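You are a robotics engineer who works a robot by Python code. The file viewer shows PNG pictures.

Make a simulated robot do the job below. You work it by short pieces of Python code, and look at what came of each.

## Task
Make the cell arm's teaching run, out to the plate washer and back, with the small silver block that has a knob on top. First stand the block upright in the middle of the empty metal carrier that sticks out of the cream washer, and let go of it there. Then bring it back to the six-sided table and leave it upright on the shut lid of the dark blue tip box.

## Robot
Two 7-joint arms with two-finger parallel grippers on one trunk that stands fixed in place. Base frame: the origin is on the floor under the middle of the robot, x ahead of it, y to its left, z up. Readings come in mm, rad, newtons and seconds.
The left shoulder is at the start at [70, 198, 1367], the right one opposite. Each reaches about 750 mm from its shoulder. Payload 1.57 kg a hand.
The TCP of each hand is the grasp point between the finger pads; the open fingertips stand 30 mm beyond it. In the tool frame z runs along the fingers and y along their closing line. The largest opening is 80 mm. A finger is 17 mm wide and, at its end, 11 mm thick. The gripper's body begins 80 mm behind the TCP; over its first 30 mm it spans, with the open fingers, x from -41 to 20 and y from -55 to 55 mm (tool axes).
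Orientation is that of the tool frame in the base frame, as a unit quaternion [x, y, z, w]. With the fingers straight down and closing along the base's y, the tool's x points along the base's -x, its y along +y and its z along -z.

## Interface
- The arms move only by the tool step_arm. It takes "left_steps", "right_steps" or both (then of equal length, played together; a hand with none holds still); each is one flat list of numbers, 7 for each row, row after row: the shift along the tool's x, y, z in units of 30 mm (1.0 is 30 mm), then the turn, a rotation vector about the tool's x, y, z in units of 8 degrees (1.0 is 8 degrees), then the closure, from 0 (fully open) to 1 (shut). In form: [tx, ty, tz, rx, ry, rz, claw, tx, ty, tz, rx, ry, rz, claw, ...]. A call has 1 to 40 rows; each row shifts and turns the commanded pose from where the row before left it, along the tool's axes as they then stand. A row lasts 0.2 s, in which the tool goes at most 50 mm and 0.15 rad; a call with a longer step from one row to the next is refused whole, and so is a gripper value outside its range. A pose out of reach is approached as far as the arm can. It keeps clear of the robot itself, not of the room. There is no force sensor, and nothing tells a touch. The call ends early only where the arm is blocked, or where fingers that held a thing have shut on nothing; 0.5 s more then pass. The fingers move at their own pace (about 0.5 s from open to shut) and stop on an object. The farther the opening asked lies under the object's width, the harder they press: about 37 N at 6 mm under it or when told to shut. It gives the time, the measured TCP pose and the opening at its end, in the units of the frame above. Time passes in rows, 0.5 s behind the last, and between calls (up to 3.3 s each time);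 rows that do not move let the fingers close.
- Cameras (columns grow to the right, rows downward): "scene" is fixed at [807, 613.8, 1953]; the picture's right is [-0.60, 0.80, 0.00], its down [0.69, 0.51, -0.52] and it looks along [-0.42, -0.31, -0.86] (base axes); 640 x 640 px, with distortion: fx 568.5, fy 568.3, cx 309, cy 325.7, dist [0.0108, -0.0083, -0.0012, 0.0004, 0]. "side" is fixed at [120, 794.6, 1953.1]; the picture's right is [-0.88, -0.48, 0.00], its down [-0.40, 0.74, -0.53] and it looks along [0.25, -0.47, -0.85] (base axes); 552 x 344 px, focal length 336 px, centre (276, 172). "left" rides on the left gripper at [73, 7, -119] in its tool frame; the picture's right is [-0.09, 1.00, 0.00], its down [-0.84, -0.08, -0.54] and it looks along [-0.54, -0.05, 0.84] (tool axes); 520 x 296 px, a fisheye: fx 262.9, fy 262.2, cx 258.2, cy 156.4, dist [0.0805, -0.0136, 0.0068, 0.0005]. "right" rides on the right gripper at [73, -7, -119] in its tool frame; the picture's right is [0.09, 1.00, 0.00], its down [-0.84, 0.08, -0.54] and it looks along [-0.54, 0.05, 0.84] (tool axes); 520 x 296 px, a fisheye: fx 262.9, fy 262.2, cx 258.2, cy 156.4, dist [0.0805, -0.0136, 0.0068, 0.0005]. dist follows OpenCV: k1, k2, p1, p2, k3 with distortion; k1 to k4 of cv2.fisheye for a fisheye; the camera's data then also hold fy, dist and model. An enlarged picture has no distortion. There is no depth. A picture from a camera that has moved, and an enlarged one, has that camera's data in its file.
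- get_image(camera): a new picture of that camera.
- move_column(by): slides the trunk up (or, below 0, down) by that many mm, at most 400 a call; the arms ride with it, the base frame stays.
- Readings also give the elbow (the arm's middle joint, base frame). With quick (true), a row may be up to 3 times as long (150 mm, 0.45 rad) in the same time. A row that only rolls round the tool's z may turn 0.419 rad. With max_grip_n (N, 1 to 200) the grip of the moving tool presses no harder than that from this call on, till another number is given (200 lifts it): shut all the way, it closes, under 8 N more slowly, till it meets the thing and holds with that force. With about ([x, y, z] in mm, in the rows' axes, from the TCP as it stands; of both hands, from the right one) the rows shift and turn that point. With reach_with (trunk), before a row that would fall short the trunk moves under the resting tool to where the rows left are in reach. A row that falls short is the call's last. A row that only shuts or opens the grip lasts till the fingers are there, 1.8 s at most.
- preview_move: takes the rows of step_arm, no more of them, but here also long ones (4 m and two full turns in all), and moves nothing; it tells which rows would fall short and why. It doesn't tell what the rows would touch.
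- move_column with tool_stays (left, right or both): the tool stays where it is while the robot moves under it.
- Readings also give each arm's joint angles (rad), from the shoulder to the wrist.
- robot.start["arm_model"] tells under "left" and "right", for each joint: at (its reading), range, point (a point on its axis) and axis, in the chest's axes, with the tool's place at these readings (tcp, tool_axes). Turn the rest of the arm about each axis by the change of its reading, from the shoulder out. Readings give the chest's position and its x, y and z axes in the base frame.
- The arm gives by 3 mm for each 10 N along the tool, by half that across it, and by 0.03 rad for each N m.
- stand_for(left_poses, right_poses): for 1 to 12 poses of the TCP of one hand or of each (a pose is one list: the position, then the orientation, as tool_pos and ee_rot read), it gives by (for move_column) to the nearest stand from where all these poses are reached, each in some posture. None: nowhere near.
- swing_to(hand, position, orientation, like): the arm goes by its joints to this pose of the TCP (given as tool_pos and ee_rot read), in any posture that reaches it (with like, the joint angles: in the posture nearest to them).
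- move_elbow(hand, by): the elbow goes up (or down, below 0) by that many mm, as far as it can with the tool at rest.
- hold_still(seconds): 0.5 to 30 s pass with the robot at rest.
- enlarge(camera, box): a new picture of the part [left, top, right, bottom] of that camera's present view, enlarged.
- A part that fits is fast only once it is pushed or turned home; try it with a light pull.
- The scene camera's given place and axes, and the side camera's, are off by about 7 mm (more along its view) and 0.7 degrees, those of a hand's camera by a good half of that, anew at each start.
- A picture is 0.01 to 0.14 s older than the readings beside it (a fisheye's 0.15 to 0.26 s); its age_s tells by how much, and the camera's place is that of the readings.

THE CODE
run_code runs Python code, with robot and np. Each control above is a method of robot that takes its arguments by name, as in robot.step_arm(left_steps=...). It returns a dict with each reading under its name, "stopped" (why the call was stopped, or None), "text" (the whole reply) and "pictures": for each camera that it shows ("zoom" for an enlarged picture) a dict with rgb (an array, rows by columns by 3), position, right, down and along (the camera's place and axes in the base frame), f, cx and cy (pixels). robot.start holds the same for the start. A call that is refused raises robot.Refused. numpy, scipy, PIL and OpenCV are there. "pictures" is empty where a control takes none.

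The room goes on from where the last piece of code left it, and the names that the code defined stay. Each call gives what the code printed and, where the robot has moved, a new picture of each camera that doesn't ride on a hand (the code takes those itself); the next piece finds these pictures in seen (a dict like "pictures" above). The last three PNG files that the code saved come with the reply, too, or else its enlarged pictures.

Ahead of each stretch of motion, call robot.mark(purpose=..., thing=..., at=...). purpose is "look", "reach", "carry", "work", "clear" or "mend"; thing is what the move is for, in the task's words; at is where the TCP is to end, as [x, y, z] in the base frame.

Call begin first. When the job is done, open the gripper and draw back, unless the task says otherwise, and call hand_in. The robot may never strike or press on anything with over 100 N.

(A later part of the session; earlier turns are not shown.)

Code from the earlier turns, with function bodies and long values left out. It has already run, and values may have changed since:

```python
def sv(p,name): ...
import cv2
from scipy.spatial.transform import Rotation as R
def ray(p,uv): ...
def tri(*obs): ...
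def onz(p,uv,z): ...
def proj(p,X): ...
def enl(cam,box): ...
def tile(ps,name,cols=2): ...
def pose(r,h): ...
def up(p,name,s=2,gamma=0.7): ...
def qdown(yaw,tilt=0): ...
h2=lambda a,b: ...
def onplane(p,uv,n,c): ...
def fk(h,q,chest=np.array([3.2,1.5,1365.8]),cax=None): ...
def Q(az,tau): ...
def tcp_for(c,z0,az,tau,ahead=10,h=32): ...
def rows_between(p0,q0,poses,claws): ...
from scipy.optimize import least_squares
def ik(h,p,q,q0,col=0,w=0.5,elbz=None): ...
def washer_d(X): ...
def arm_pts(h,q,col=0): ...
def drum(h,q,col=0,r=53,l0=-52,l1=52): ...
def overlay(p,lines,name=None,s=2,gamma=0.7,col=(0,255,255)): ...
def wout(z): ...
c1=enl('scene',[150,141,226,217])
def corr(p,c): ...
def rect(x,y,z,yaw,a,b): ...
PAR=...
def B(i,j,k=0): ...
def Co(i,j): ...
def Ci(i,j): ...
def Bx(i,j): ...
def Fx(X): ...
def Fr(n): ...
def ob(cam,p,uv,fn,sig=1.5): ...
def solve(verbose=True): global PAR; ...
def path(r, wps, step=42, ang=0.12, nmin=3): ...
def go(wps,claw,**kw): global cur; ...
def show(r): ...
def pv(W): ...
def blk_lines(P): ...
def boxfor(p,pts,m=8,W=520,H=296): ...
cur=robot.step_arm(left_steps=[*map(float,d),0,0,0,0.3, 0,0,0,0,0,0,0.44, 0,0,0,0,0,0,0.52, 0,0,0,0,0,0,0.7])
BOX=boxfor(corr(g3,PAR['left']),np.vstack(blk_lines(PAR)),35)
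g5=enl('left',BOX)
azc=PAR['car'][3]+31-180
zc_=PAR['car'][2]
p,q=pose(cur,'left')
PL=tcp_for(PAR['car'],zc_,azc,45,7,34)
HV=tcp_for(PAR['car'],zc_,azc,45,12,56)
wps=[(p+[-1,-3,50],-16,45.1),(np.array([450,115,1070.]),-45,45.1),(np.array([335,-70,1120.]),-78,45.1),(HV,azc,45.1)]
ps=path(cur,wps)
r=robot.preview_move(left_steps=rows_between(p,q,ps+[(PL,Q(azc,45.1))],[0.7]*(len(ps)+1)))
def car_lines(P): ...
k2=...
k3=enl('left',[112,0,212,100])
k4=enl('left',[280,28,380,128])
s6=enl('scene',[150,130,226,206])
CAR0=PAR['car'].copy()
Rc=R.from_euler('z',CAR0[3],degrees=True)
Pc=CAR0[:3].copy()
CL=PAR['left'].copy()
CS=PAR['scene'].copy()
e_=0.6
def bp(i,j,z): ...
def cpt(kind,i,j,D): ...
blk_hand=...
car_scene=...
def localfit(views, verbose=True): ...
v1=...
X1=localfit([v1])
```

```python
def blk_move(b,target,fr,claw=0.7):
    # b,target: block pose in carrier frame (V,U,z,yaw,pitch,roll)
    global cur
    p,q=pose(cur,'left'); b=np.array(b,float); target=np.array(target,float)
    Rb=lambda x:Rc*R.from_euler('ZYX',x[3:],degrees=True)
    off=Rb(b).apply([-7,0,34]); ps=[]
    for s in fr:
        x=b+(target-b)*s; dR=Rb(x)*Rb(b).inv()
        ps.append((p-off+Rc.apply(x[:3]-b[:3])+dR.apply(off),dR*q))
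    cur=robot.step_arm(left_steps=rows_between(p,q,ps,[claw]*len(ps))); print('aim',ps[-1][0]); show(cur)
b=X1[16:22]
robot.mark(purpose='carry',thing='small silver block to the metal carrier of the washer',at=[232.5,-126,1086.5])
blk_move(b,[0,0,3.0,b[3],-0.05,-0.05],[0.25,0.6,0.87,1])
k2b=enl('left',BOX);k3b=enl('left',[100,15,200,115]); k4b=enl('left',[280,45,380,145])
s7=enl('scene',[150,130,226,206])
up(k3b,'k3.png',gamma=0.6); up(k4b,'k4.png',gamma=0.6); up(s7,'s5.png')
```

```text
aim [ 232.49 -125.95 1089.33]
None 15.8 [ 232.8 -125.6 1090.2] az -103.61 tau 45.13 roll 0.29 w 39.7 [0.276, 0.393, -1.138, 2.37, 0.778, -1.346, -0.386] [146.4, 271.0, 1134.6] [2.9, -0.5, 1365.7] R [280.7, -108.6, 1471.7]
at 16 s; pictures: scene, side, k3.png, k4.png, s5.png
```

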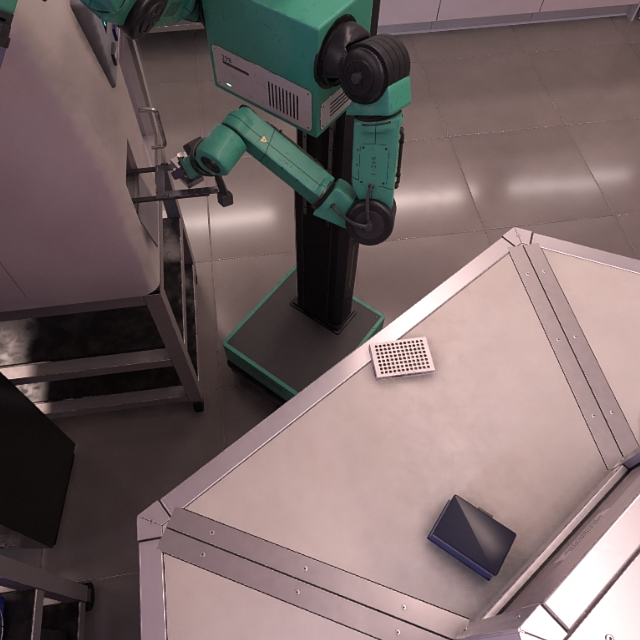

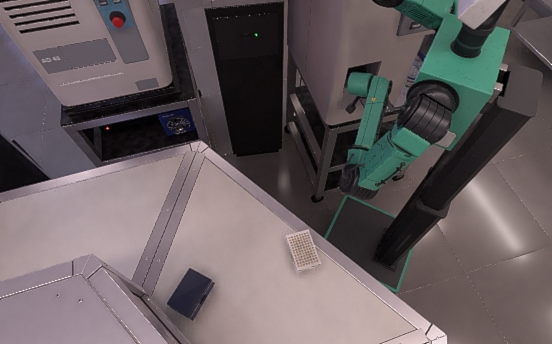

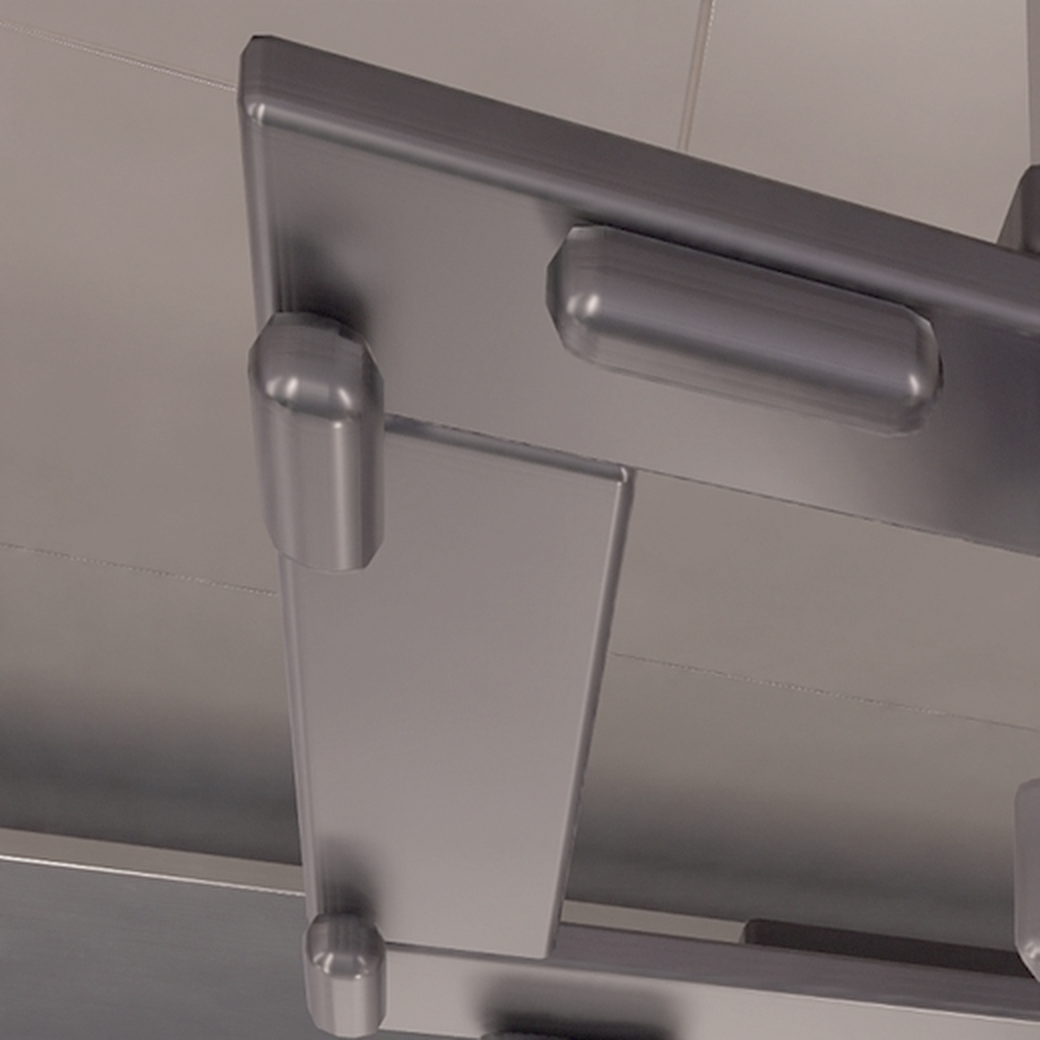

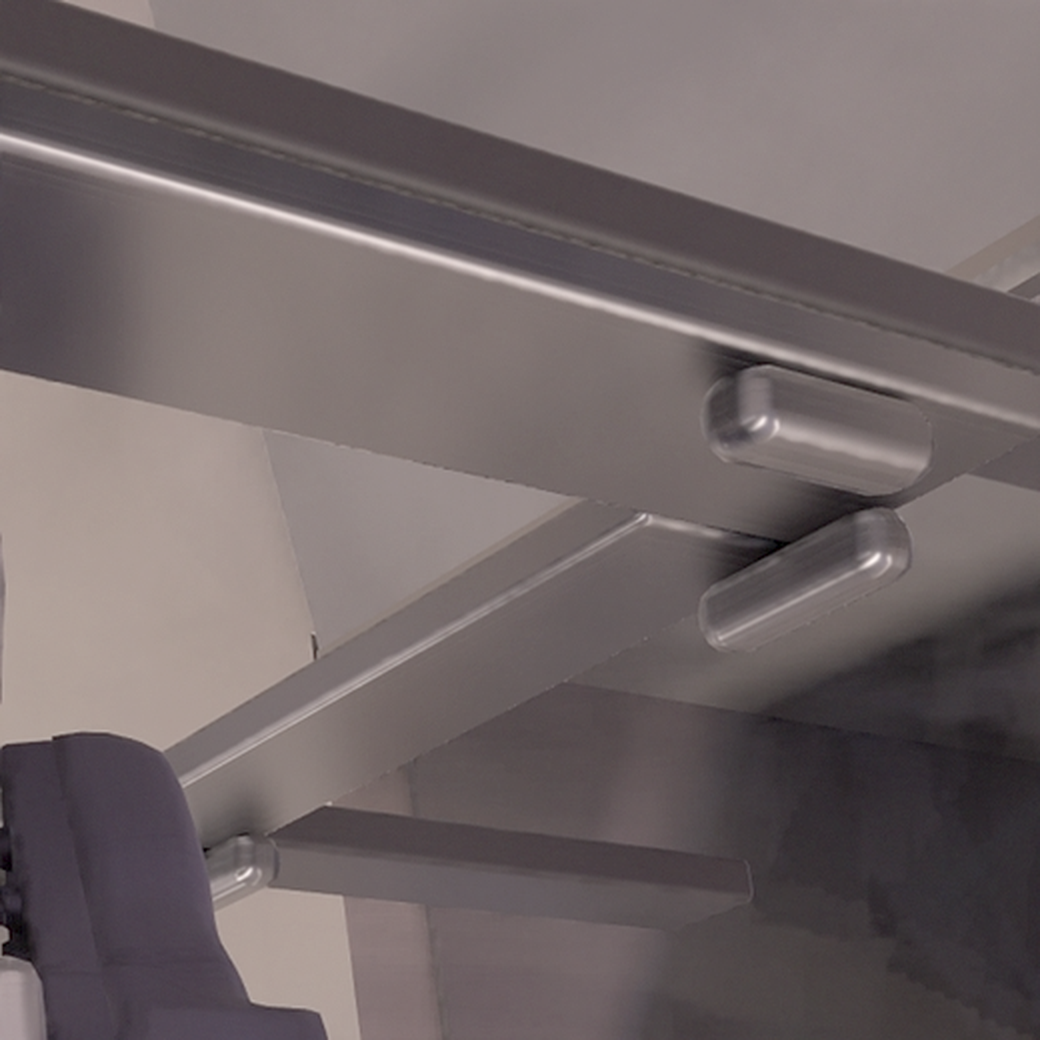

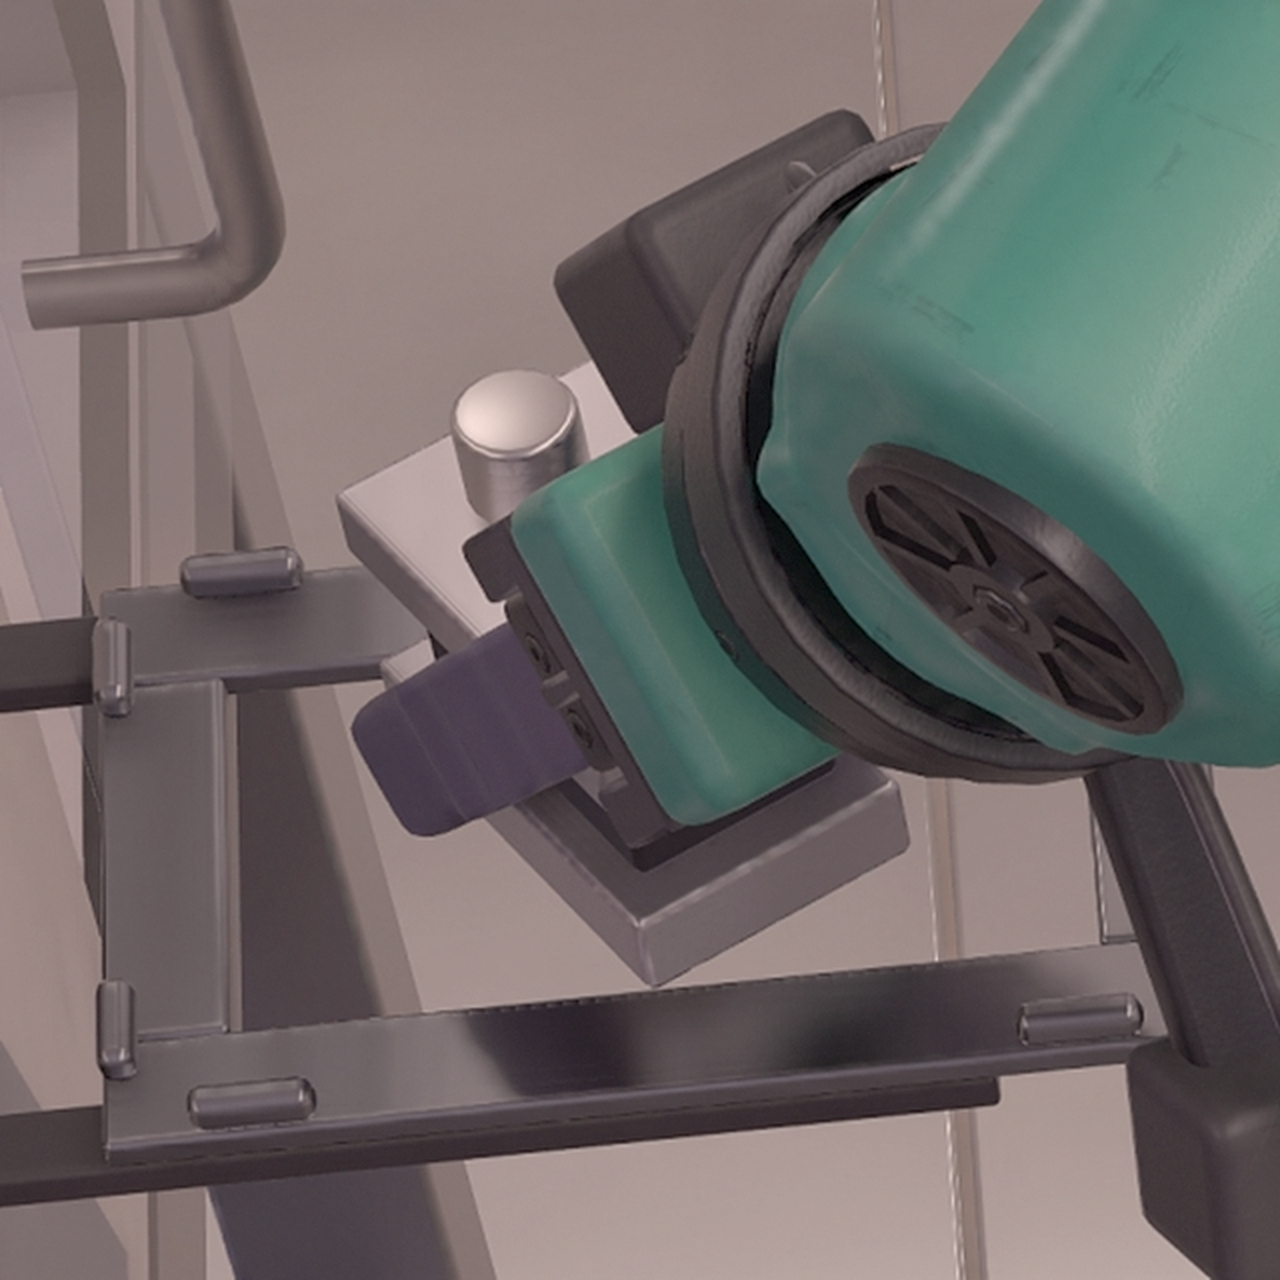

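```python
v2=dict(car_hand=[(k3b,(624,474),('i',1,1)),(k3b,(550,956),('i',-1,1)),(k3b,(255,112),('o',1,1)),(k4b,(644,517),('i',1,-1))],
 blk_hand=blk_hand,
 blk_scene=[(s7,(656,985),bp(-1,1,e_)),(s7,(640,921),bp(-1,1,12-e_)),(s7,(908,844),bp(-1,-1,e_)),(s7,(894,781),bp(-1,-1,12-e_)),(s7,(339,497),bp(1,1,40-e_)),(s7,(384,663),bp(1,1,12-e_))])
X2=localfit([v1,v2])
up(k2b,'g2.png')
```

```text
dims [ 98.17 140.66  61.88 110.67] [0.3  0.28 0.24 0.23]
cam [-0.84  1.87 -0.67 -0.03  0.09  0.03] 
block V,U,z,yaw,pitch,roll [   1.74    2.67   25.7  -148.51   -0.23   -0.53] +- [0.34 0.17 0.25 0.22 0.24 0.22]
cam [-0.69  3.59 -0.7  -0.05  0.01  0.08] 
block V,U,z,yaw,pitch,roll [   1.47    0.25    4.49 -148.66    0.09    0.03] +- [0.34 0.17 0.24 0.22 0.25 0.23]
[0.5 0.8 1.4 0.7 0.3 0.6 1.  0.6 0.3 2.  1.7 0.2 0.3 0.7 0.8 1.3 0.9 1.4 1.  0.7 0.4 0.6 0.7 0.7 1.1 0.9 1.  0.9 0.3 1.5 0.2 0.6 0.2 1.2 1.2 0.8 1.2
 0.7 0.4 1.1 0.8 1.2 1.2 0.6 0.9 1.2 0.7]
at 16 s; pictures: g2.png
```

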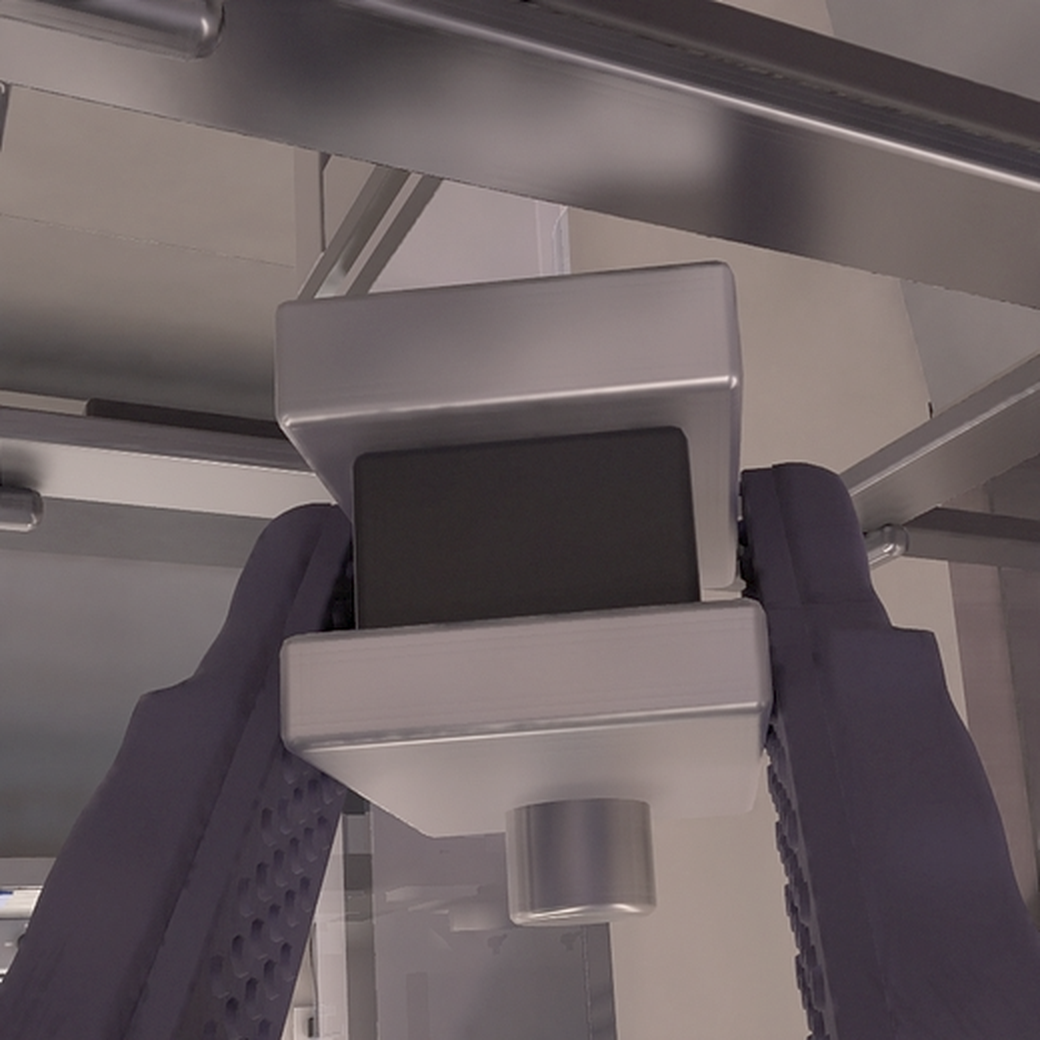

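```python
p,q=pose(cur,'left')
ps=[(p+Rc.apply(d),q) for d in ([-1.3,-0.2,-1.8],[-1.4,-0.2,-3.8],[-1.4,-0.2,-5.2])]
cur=robot.step_arm(left_steps=rows_between(p,q,ps,[0.7]*3)); show(cur)
def shots():
    a=enl('left',BOX);b=enl('left',[100,22,200,122]); c=enl('left',[295,45,395,145]); s=enl('scene',[150,130,226,206])
    g=lambda p:cv2.resize((255*(p['rgb']/255.)**0.6).astype(np.uint8),None,fx=2,fy=2,interpolation=cv2.INTER_CUBIC)
    tile([g(b),g(c)],'k3.png'); up(a,'g2.png'); up(s,'s5.png'); return a,b,c,s
k2c,k3c,k4c,s8=shots()
```

```text
None 16.8 [ 231.7 -127.2 1088.4] az -103.65 tau 45.37 roll 0.42 w 39.7 [0.272, 0.393, -1.145, 2.36, 0.773, -1.332, -0.396] [148.5, 273.4, 1138.5] [2.2, 2.1, 1365.3] R [280.7, -108.6, 1471.7]
at 17 s; pictures: scene, side, g2.png, s5.png
```

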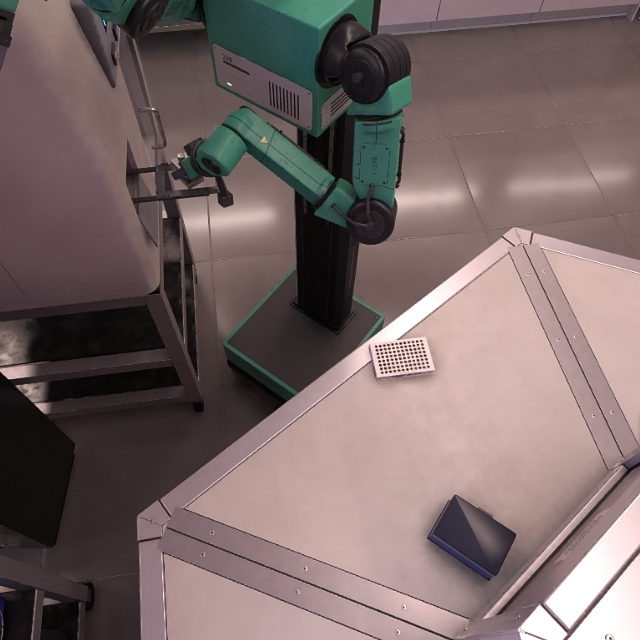

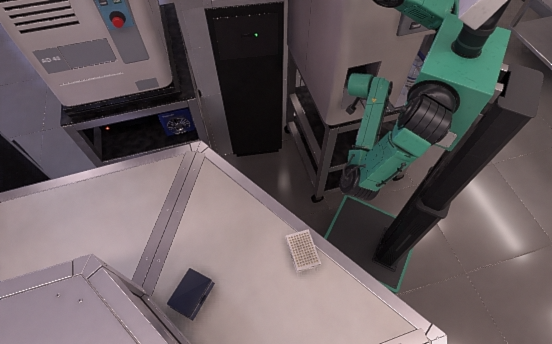

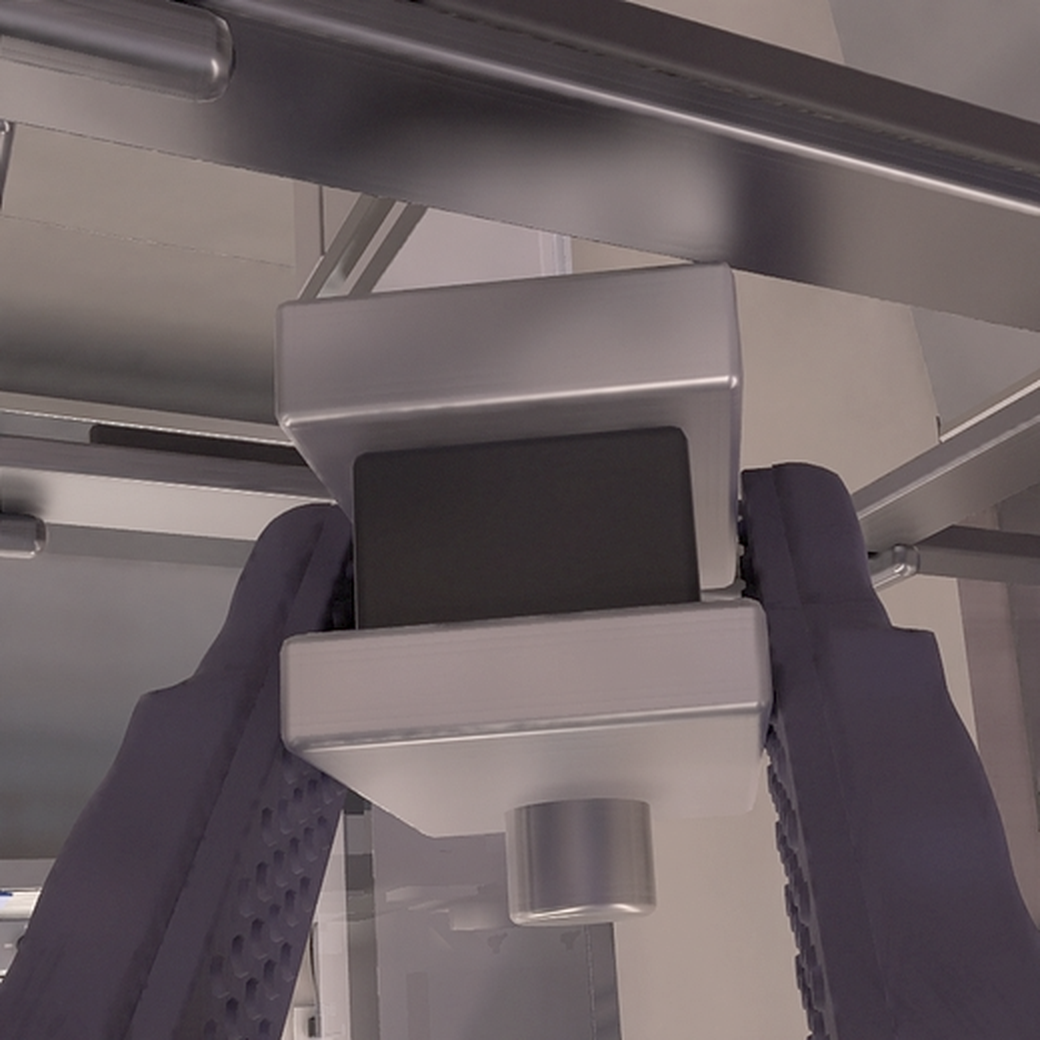

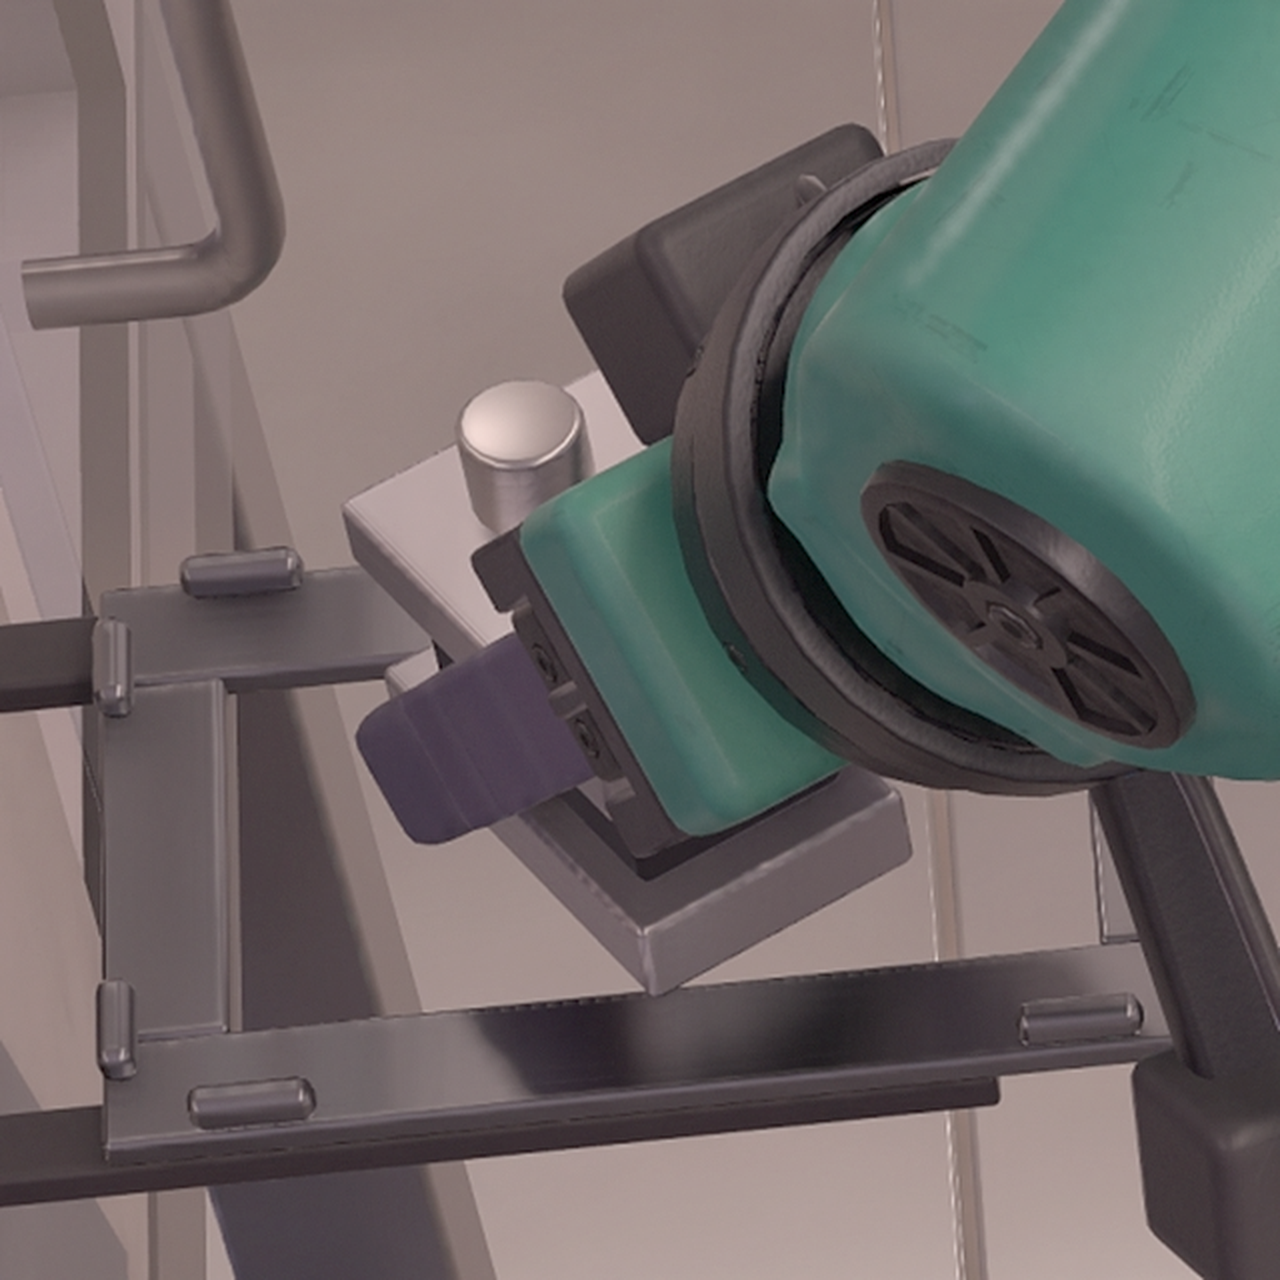

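```python
up(k3c,'k3.png',gamma=0.6); up(k4c,'k4.png',gamma=0.6); print(cur['text'])
k5=enl('left',[250,55,300,105]); up(k5,'k5.png',gamma=0.6)
```

```text
time: 16.8
left_tool_pos: [231.7, -127.2, 1088.4]
left_ee_rot: [0.726, 0.569, -0.301, 0.241]
left_grip_width: 39.7
left_joint angles: [0.272, 0.393, -1.145, 2.36, 0.773, -1.332, -0.396]
left_elbow: [148.5, 273.4, 1138.5]
right_tool_pos: [597.2, -32.3, 1542.5]
right_ee_rot: [-0.014, 0.928, -0.045, 0.37]
right_grip_width: 79.9
right_joint angles: [1.941, -0.321, -0.459, 0.627, 0.251, -1.833, 0.468]
right_elbow: [280.7, -108.6, 1471.7]
left joints allow a turn about the tool's z of: [5.585, -2.269]
trunk travel left (down, up): [-940.0, 0.0]
chest position: [2.2, 2.1, 1365.3]
chest axes: [[1.0, 0.0, -0.0012], [0.0, 1.0, -0.0006], [0.0012, 0.0006, 1.0]]
at 17 s; pictures: k3.png, k4.png, k5.png
```

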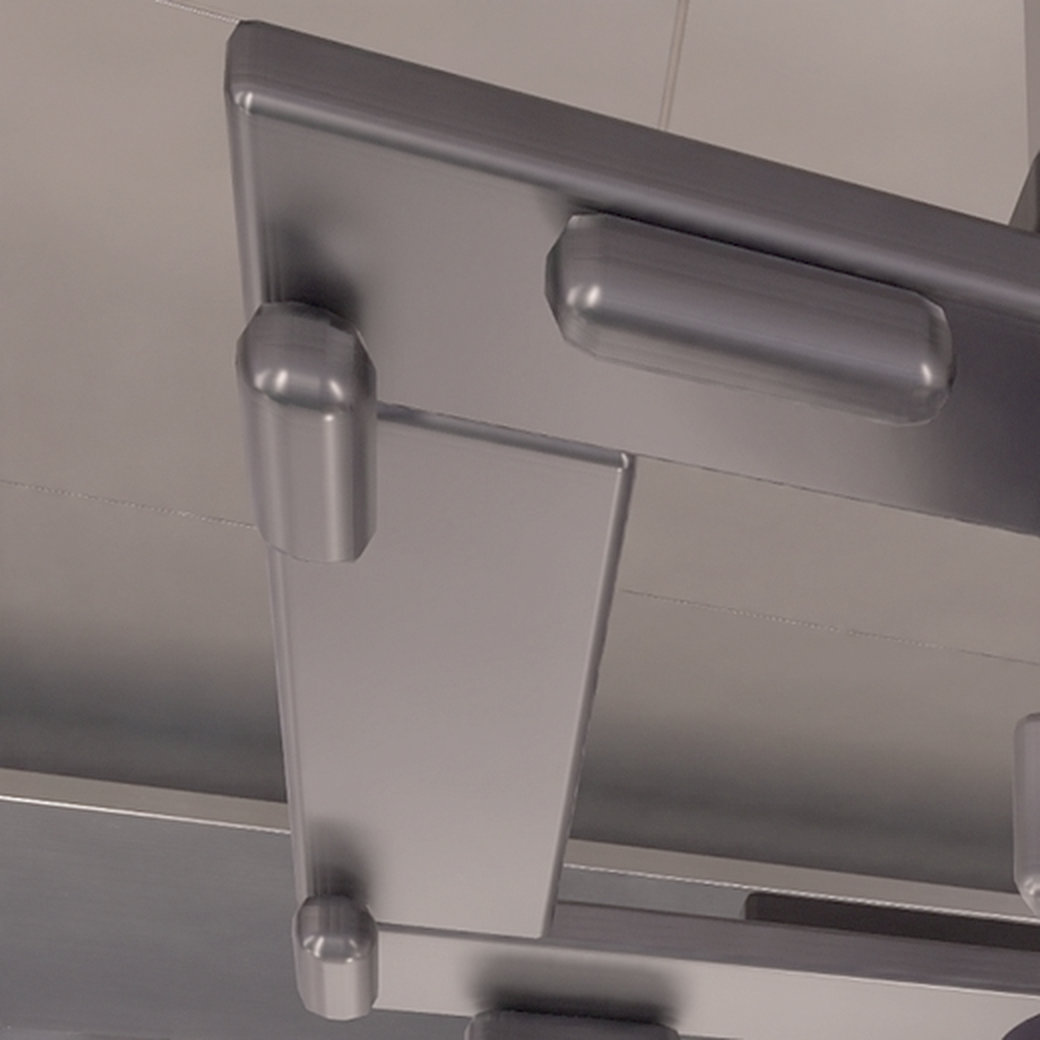

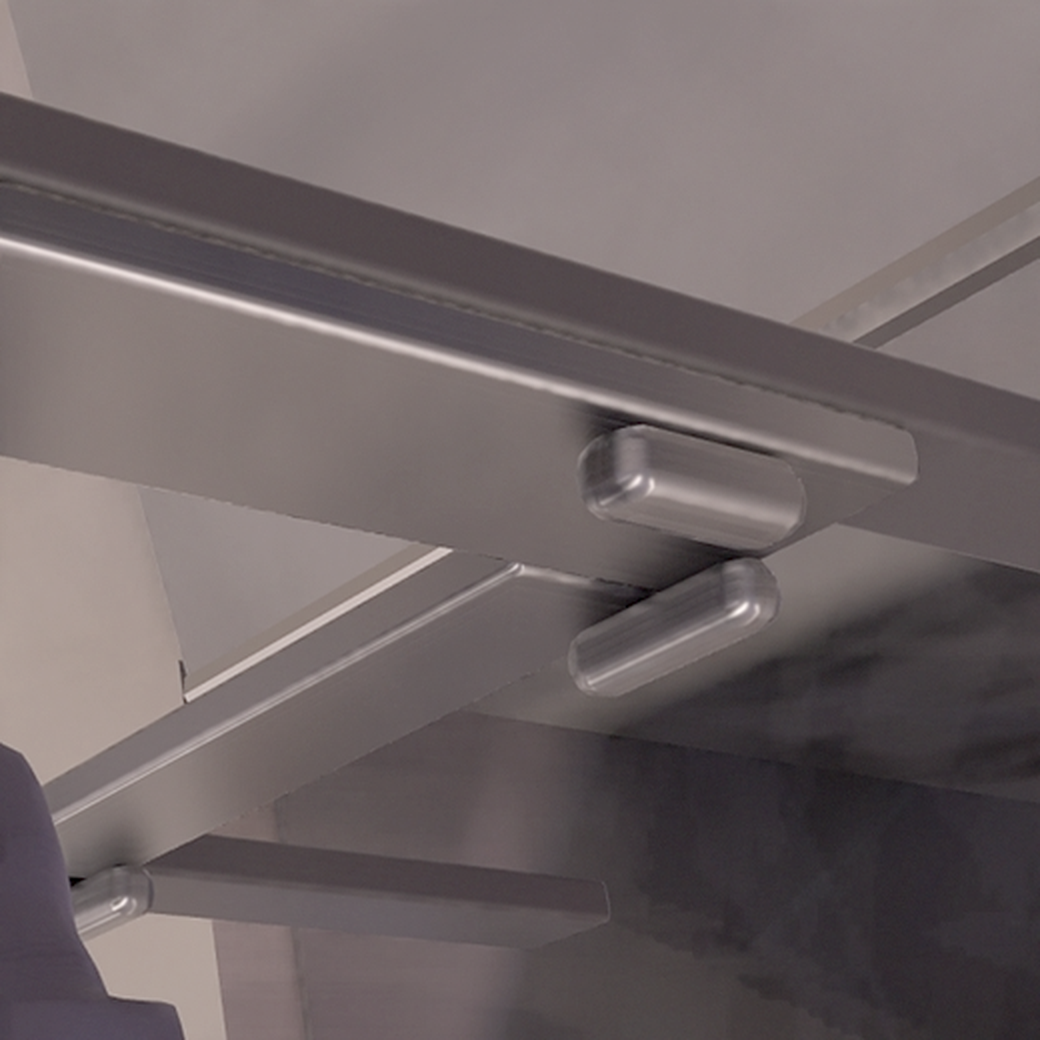

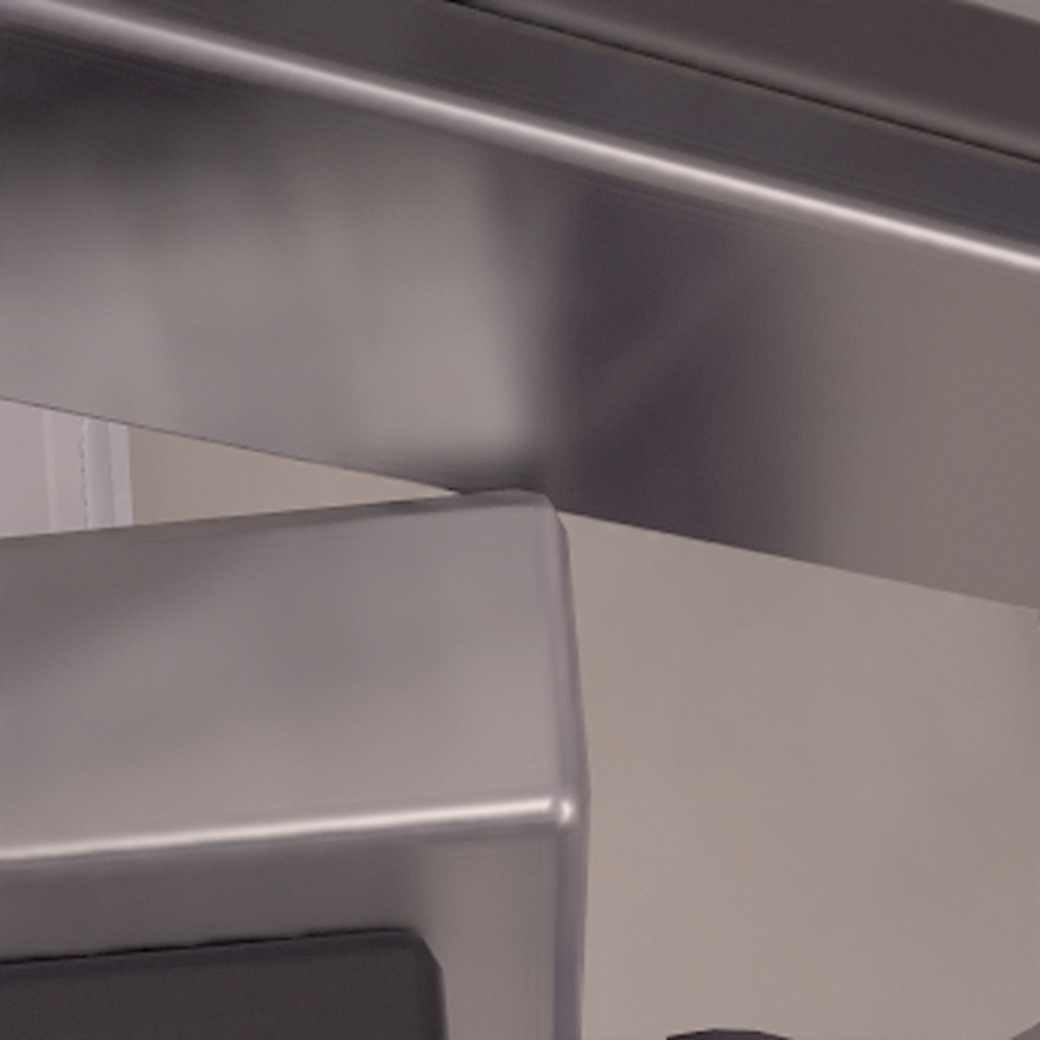

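```python
v3=dict(car_hand=[(k3c,(625,461),('i',1,1)),(k3c,(544,935),('i',-1,1)),(k3c,(241,101),('o',1,1)),(k4c,(516,568),('i',1,-1)),(k4c,(915,480),('o',1,-1))],
 blk_hand=blk_hand,
 blk_scene=[(s8,(659,994),bp(-1,1,e_)),(s8,(644,931),bp(-1,1,12-e_)),(s8,(911,855),bp(-1,-1,e_)),(s8,(898,792),bp(-1,-1,12-e_)),(s8,(345,507),bp(1,1,40-e_)),(s8,(388,672),bp(1,1,12-e_))])
X3=localfit([v1,v2,v3])
def gray(p): return cv2.cvtColor(p['rgb'],cv2.COLOR_RGB2GRAY).astype(np.float32)
def shift(a,b,x0,y0,x1,y1):
    def ed(p):
        g=cv2.GaussianBlur(gray(p),(0,0),1.0); return g[y0:y1,x0:x1]
    w=np.eye(2,3,dtype=np.float32)
    try: cc,w=cv2.findTransformECC(ed(a),ed(b),w,cv2.MOTION_TRANSLATION); return w[:,2],round(cc,3)
    except Exception as ex: return None
print('carrier moved?',shift(s7,s8,40,480,170,590),shift(s6,s8,40,480,170,590),shift(s7,s8,490,490,575,530))
print('block in hand',shift(k2b,k2c,170,205,360,330),shift(g5,k2b,170,205,360,330))
```

```text
dims [ 98.12 140.64  61.88 110.72] [0.27 0.26 0.22 0.21]
cam [-0.85  1.85 -0.68 -0.03  0.09  0.03] 
block V,U,z,yaw,pitch,roll [   1.76    2.67   25.7  -148.5    -0.24   -0.52] +- [0.34 0.17 0.24 0.22 0.23 0.22]
cam [-0.64  3.64 -0.71 -0.03  0.    0.08] 
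block V,U,z,yaw,pitch,roll [   1.53    0.26    4.5  -148.67    0.11    0.03] +- [0.34 0.17 0.24 0.22 0.25 0.23]
cam [ 0.23  3.03 -0.58 -0.07  0.11  0.06] 
block V,U,z,yaw,pitch,roll [  -0.77    0.11    0.53 -148.6    -0.3     0.22] +- [0.31 0.16 0.22 0.22 0.24 0.22]
[0.5 0.7 1.7 1.  0.3 0.7 1.  0.7 0.2 2.1 1.8 0.3 0.4 0.6 0.8 1.2 0.8 1.4 1.  0.7 0.4 0.6 0.7 0.6 1.  0.9 1.  0.8 0.2 1.3 0.1 0.4 0.2 1.2 1.2 0.8 1.3
 0.7 0.4 1.1 0.8 1.2 1.1 0.5 0.9 1.1 0.6 0.7 0.2 0.4 0.2 0.3 1.6 1.1 1.4 0.9 0.5 0.4 0.6 0.4 0.9 1.2 0.6 0.9 0.7 0.5]
carrier moved? (array([0., 0.], dtype=float32), 1.0) (array([-0.06, -0.  ], dtype=float32), 0.995) (array([0.08, 0.11], dtype=float32), 0.973)
block in hand (array([ 0.06, -0.08], dtype=float32), 0.997) (array([0.53, 0.87], dtype=float32), 0.991)
at 17 s; pictures: none, as the robot has not moved
```

```python
p,q=pose(cur,'left')
ps=[(p+Rc.apply(d),q) for d in ([1.2,0,0],[1.2,0,-0.5])]
cur=robot.step_arm(left_steps=rows_between(p,q,ps,[0.7]*2)); show(cur)
k2d=enl('left',BOX);k3d=enl('left',[100,22,200,122]); k4d=enl('left',[295,45,395,145]); s9=enl('scene',[150,130,226,206])
k5d=enl('left',[250,55,300,105]); up(k5d,'k5.png',gamma=0.6); up(s9,'s5.png')
def track(obs,new):
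    out=[]
    for p,uv,k in obs:
        n=[b for a,b in new if a is p][0]
        g=lambda x:cv2.GaussianBlur(cv2.cvtColor(x['rgb'],cv2.COLOR_RGB2GRAY),(0,0),0.8)
        o,st,er=cv2.calcOpticalFlowPyrLK(g(p),g(n),np.array([[uv]],np.float32)/2,None,winSize=(19,19),maxLevel=2)
        out.append((n,tuple(2*o[0,0]),k)); print(2*o[0,0]-uv,end=' ')
    print(); return out
v4=dict(car_hand=track(v3['car_hand'],[(k3c,k3d),(k4c,k4d)]),blk_hand=blk_hand,blk_scene=track(v3['blk_scene'],[(s8,s9)]))
X4=localfit([v1,v2,v3,v4]); print(shift(k2c,k2d,170,205,360,330))
```

```text
None 17.2 [ 232.  -127.  1088.4] az -103.65 tau 45.37 roll 0.42 w 39.7 [0.272, 0.396, -1.141, 2.363, 0.777, -1.332, -0.396] [144.6, 270.1, 1138.2] [1.3, -0.2, 1365.4] R [280.7, -108.6, 1471.7]
[-0.16  1.68] [-1.22  1.46] [-0.92  3.67] [-0.83 -0.97] [ 1.48 -1.01] 
[-0.47  1.43] [0.31 2.41] [0.26 2.1 ] [-0.72  2.17] [-0.35  2.15] [0.18 1.21] 
dims [ 98.17 140.64  61.9  110.76] [0.26 0.24 0.21 0.19]
cam [-0.86  1.84 -0.72 -0.04  0.1   0.03] 
block V,U,z,yaw,pitch,roll [   1.79    2.69   25.72 -148.5    -0.26   -0.52] +- [0.34 0.17 0.24 0.22 0.23 0.22]
cam [-0.62  3.64 -0.75 -0.03 -0.    0.08] 
block V,U,z,yaw,pitch,roll [   1.57    0.27    4.52 -148.67    0.1     0.03] +- [0.34 0.16 0.23 0.22 0.25 0.23]
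cam [ 0.26  3.03 -0.62 -0.07  0.1   0.05] 
block V,U,z,yaw,pitch,roll [  -0.73    0.12    0.55 -148.6    -0.31    0.22] +- [0.31 0.16 0.21 0.22 0.24 0.22]
cam [-0.08  2.96 -0.32 -0.13  0.12  0.14] 
block V,U,z,yaw,pitch,roll [  -0.57    0.12    0.5  -148.57   -0.3     0.29] +- [0.31 0.16 0.21 0.22 0.24 0.22]
[0.6 0.6 1.8 1.  0.3 0.7 0.9 0.7 0.2 2.1 1.8 0.3 0.4 0.6 0.9 1.2 0.8 1.4 1.  0.7 0.4 0.6 0.7 0.6 1.  0.9 1.  0.7 0.2 1.2 0.1 0.4 0.2 1.2 1.2 0.8 1.3
 0.7 0.4 1.2 0.8 1.2 1.1 0.5 0.8 1.  0.6 0.6 0.2 0.4 0.2 0.3 1.6 1.1 1.4 0.9 0.5 0.4 0.6 0.4 0.9 1.1 0.6 0.8 0.6 0.5 0.5 0.3 0.6 0.6 0.6 1.3 0.9 1.4
 0.9 0.6 0.4 0.6 0.7 0.6 0.7 0.6 1.2 1.  0.5]
(array([-0.01,  0.03], dtype=float32), 1.0)
at 17 s; pictures: scene, side, k5.png, s5.png
```

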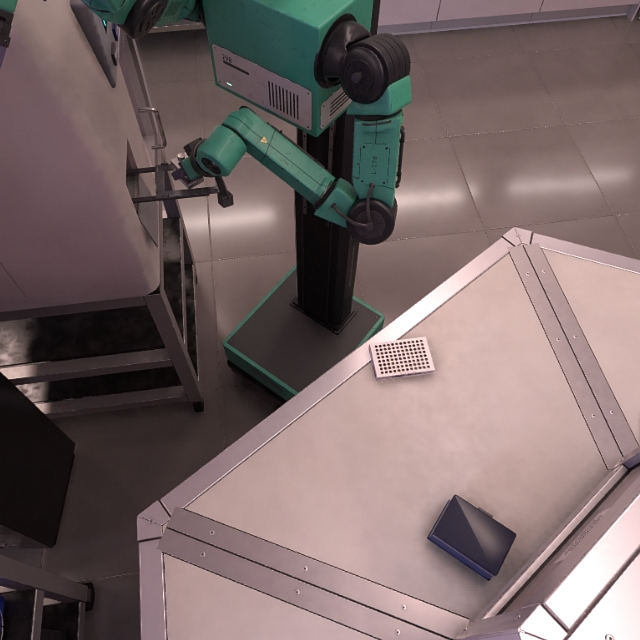

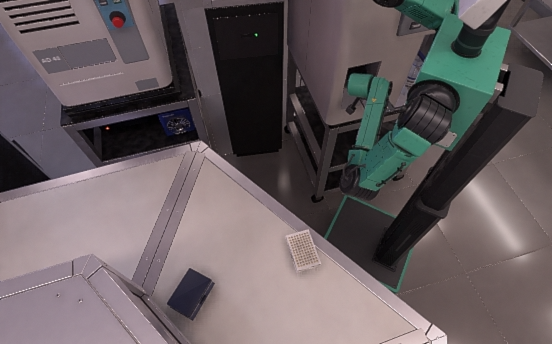

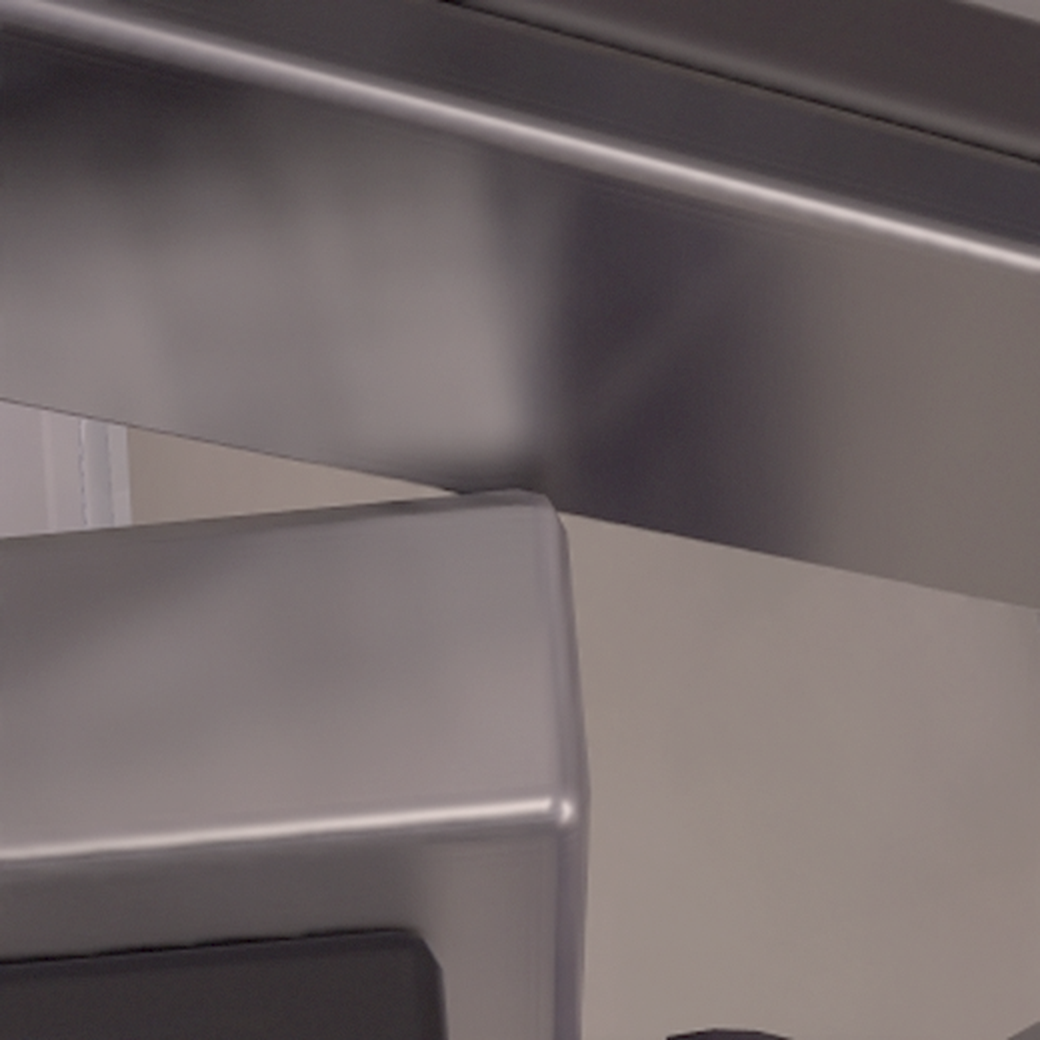

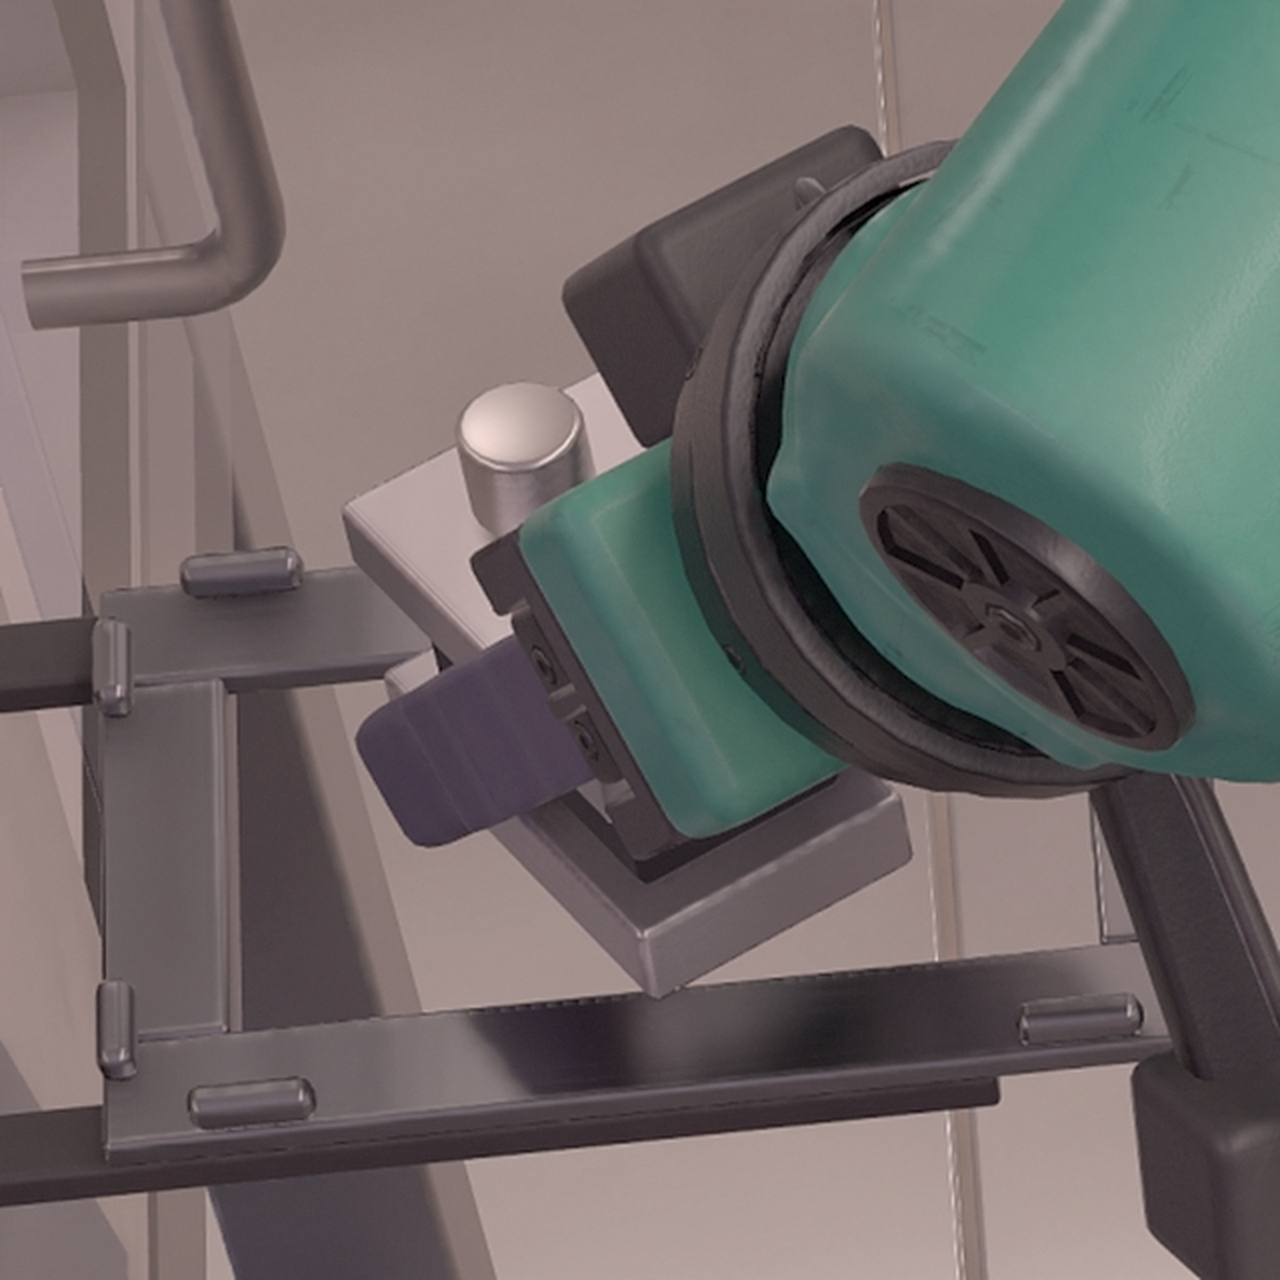

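```python
placed=cur
robot.mark(purpose='clear',thing='small silver block in the metal carrier',at=[float(x) for x in cur['left_tool_pos']])
cur=robot.step_arm(left_steps=[0,0,0,0,0,0,0.52, 0,0,0,0,0,0,0.43]); show(cur)
k2e=enl('left',BOX); s10=enl('scene',[150,130,226,206]); up(k2e,'g2.png'); up(s10,'s5.png')
```

```text
None 18.2 [ 233.7 -127.3 1084.3] az -103.73 tau 45.11 roll 0.17 w 45.6 [0.271, 0.396, -1.143, 2.353, 0.777, -1.328, -0.4] [145.8, 270.2, 1139.3] [2.9, 0.5, 1366.8] R [280.7, -108.6, 1471.7]
at 18 s; pictures: scene, side, g2.png, s5.png
```

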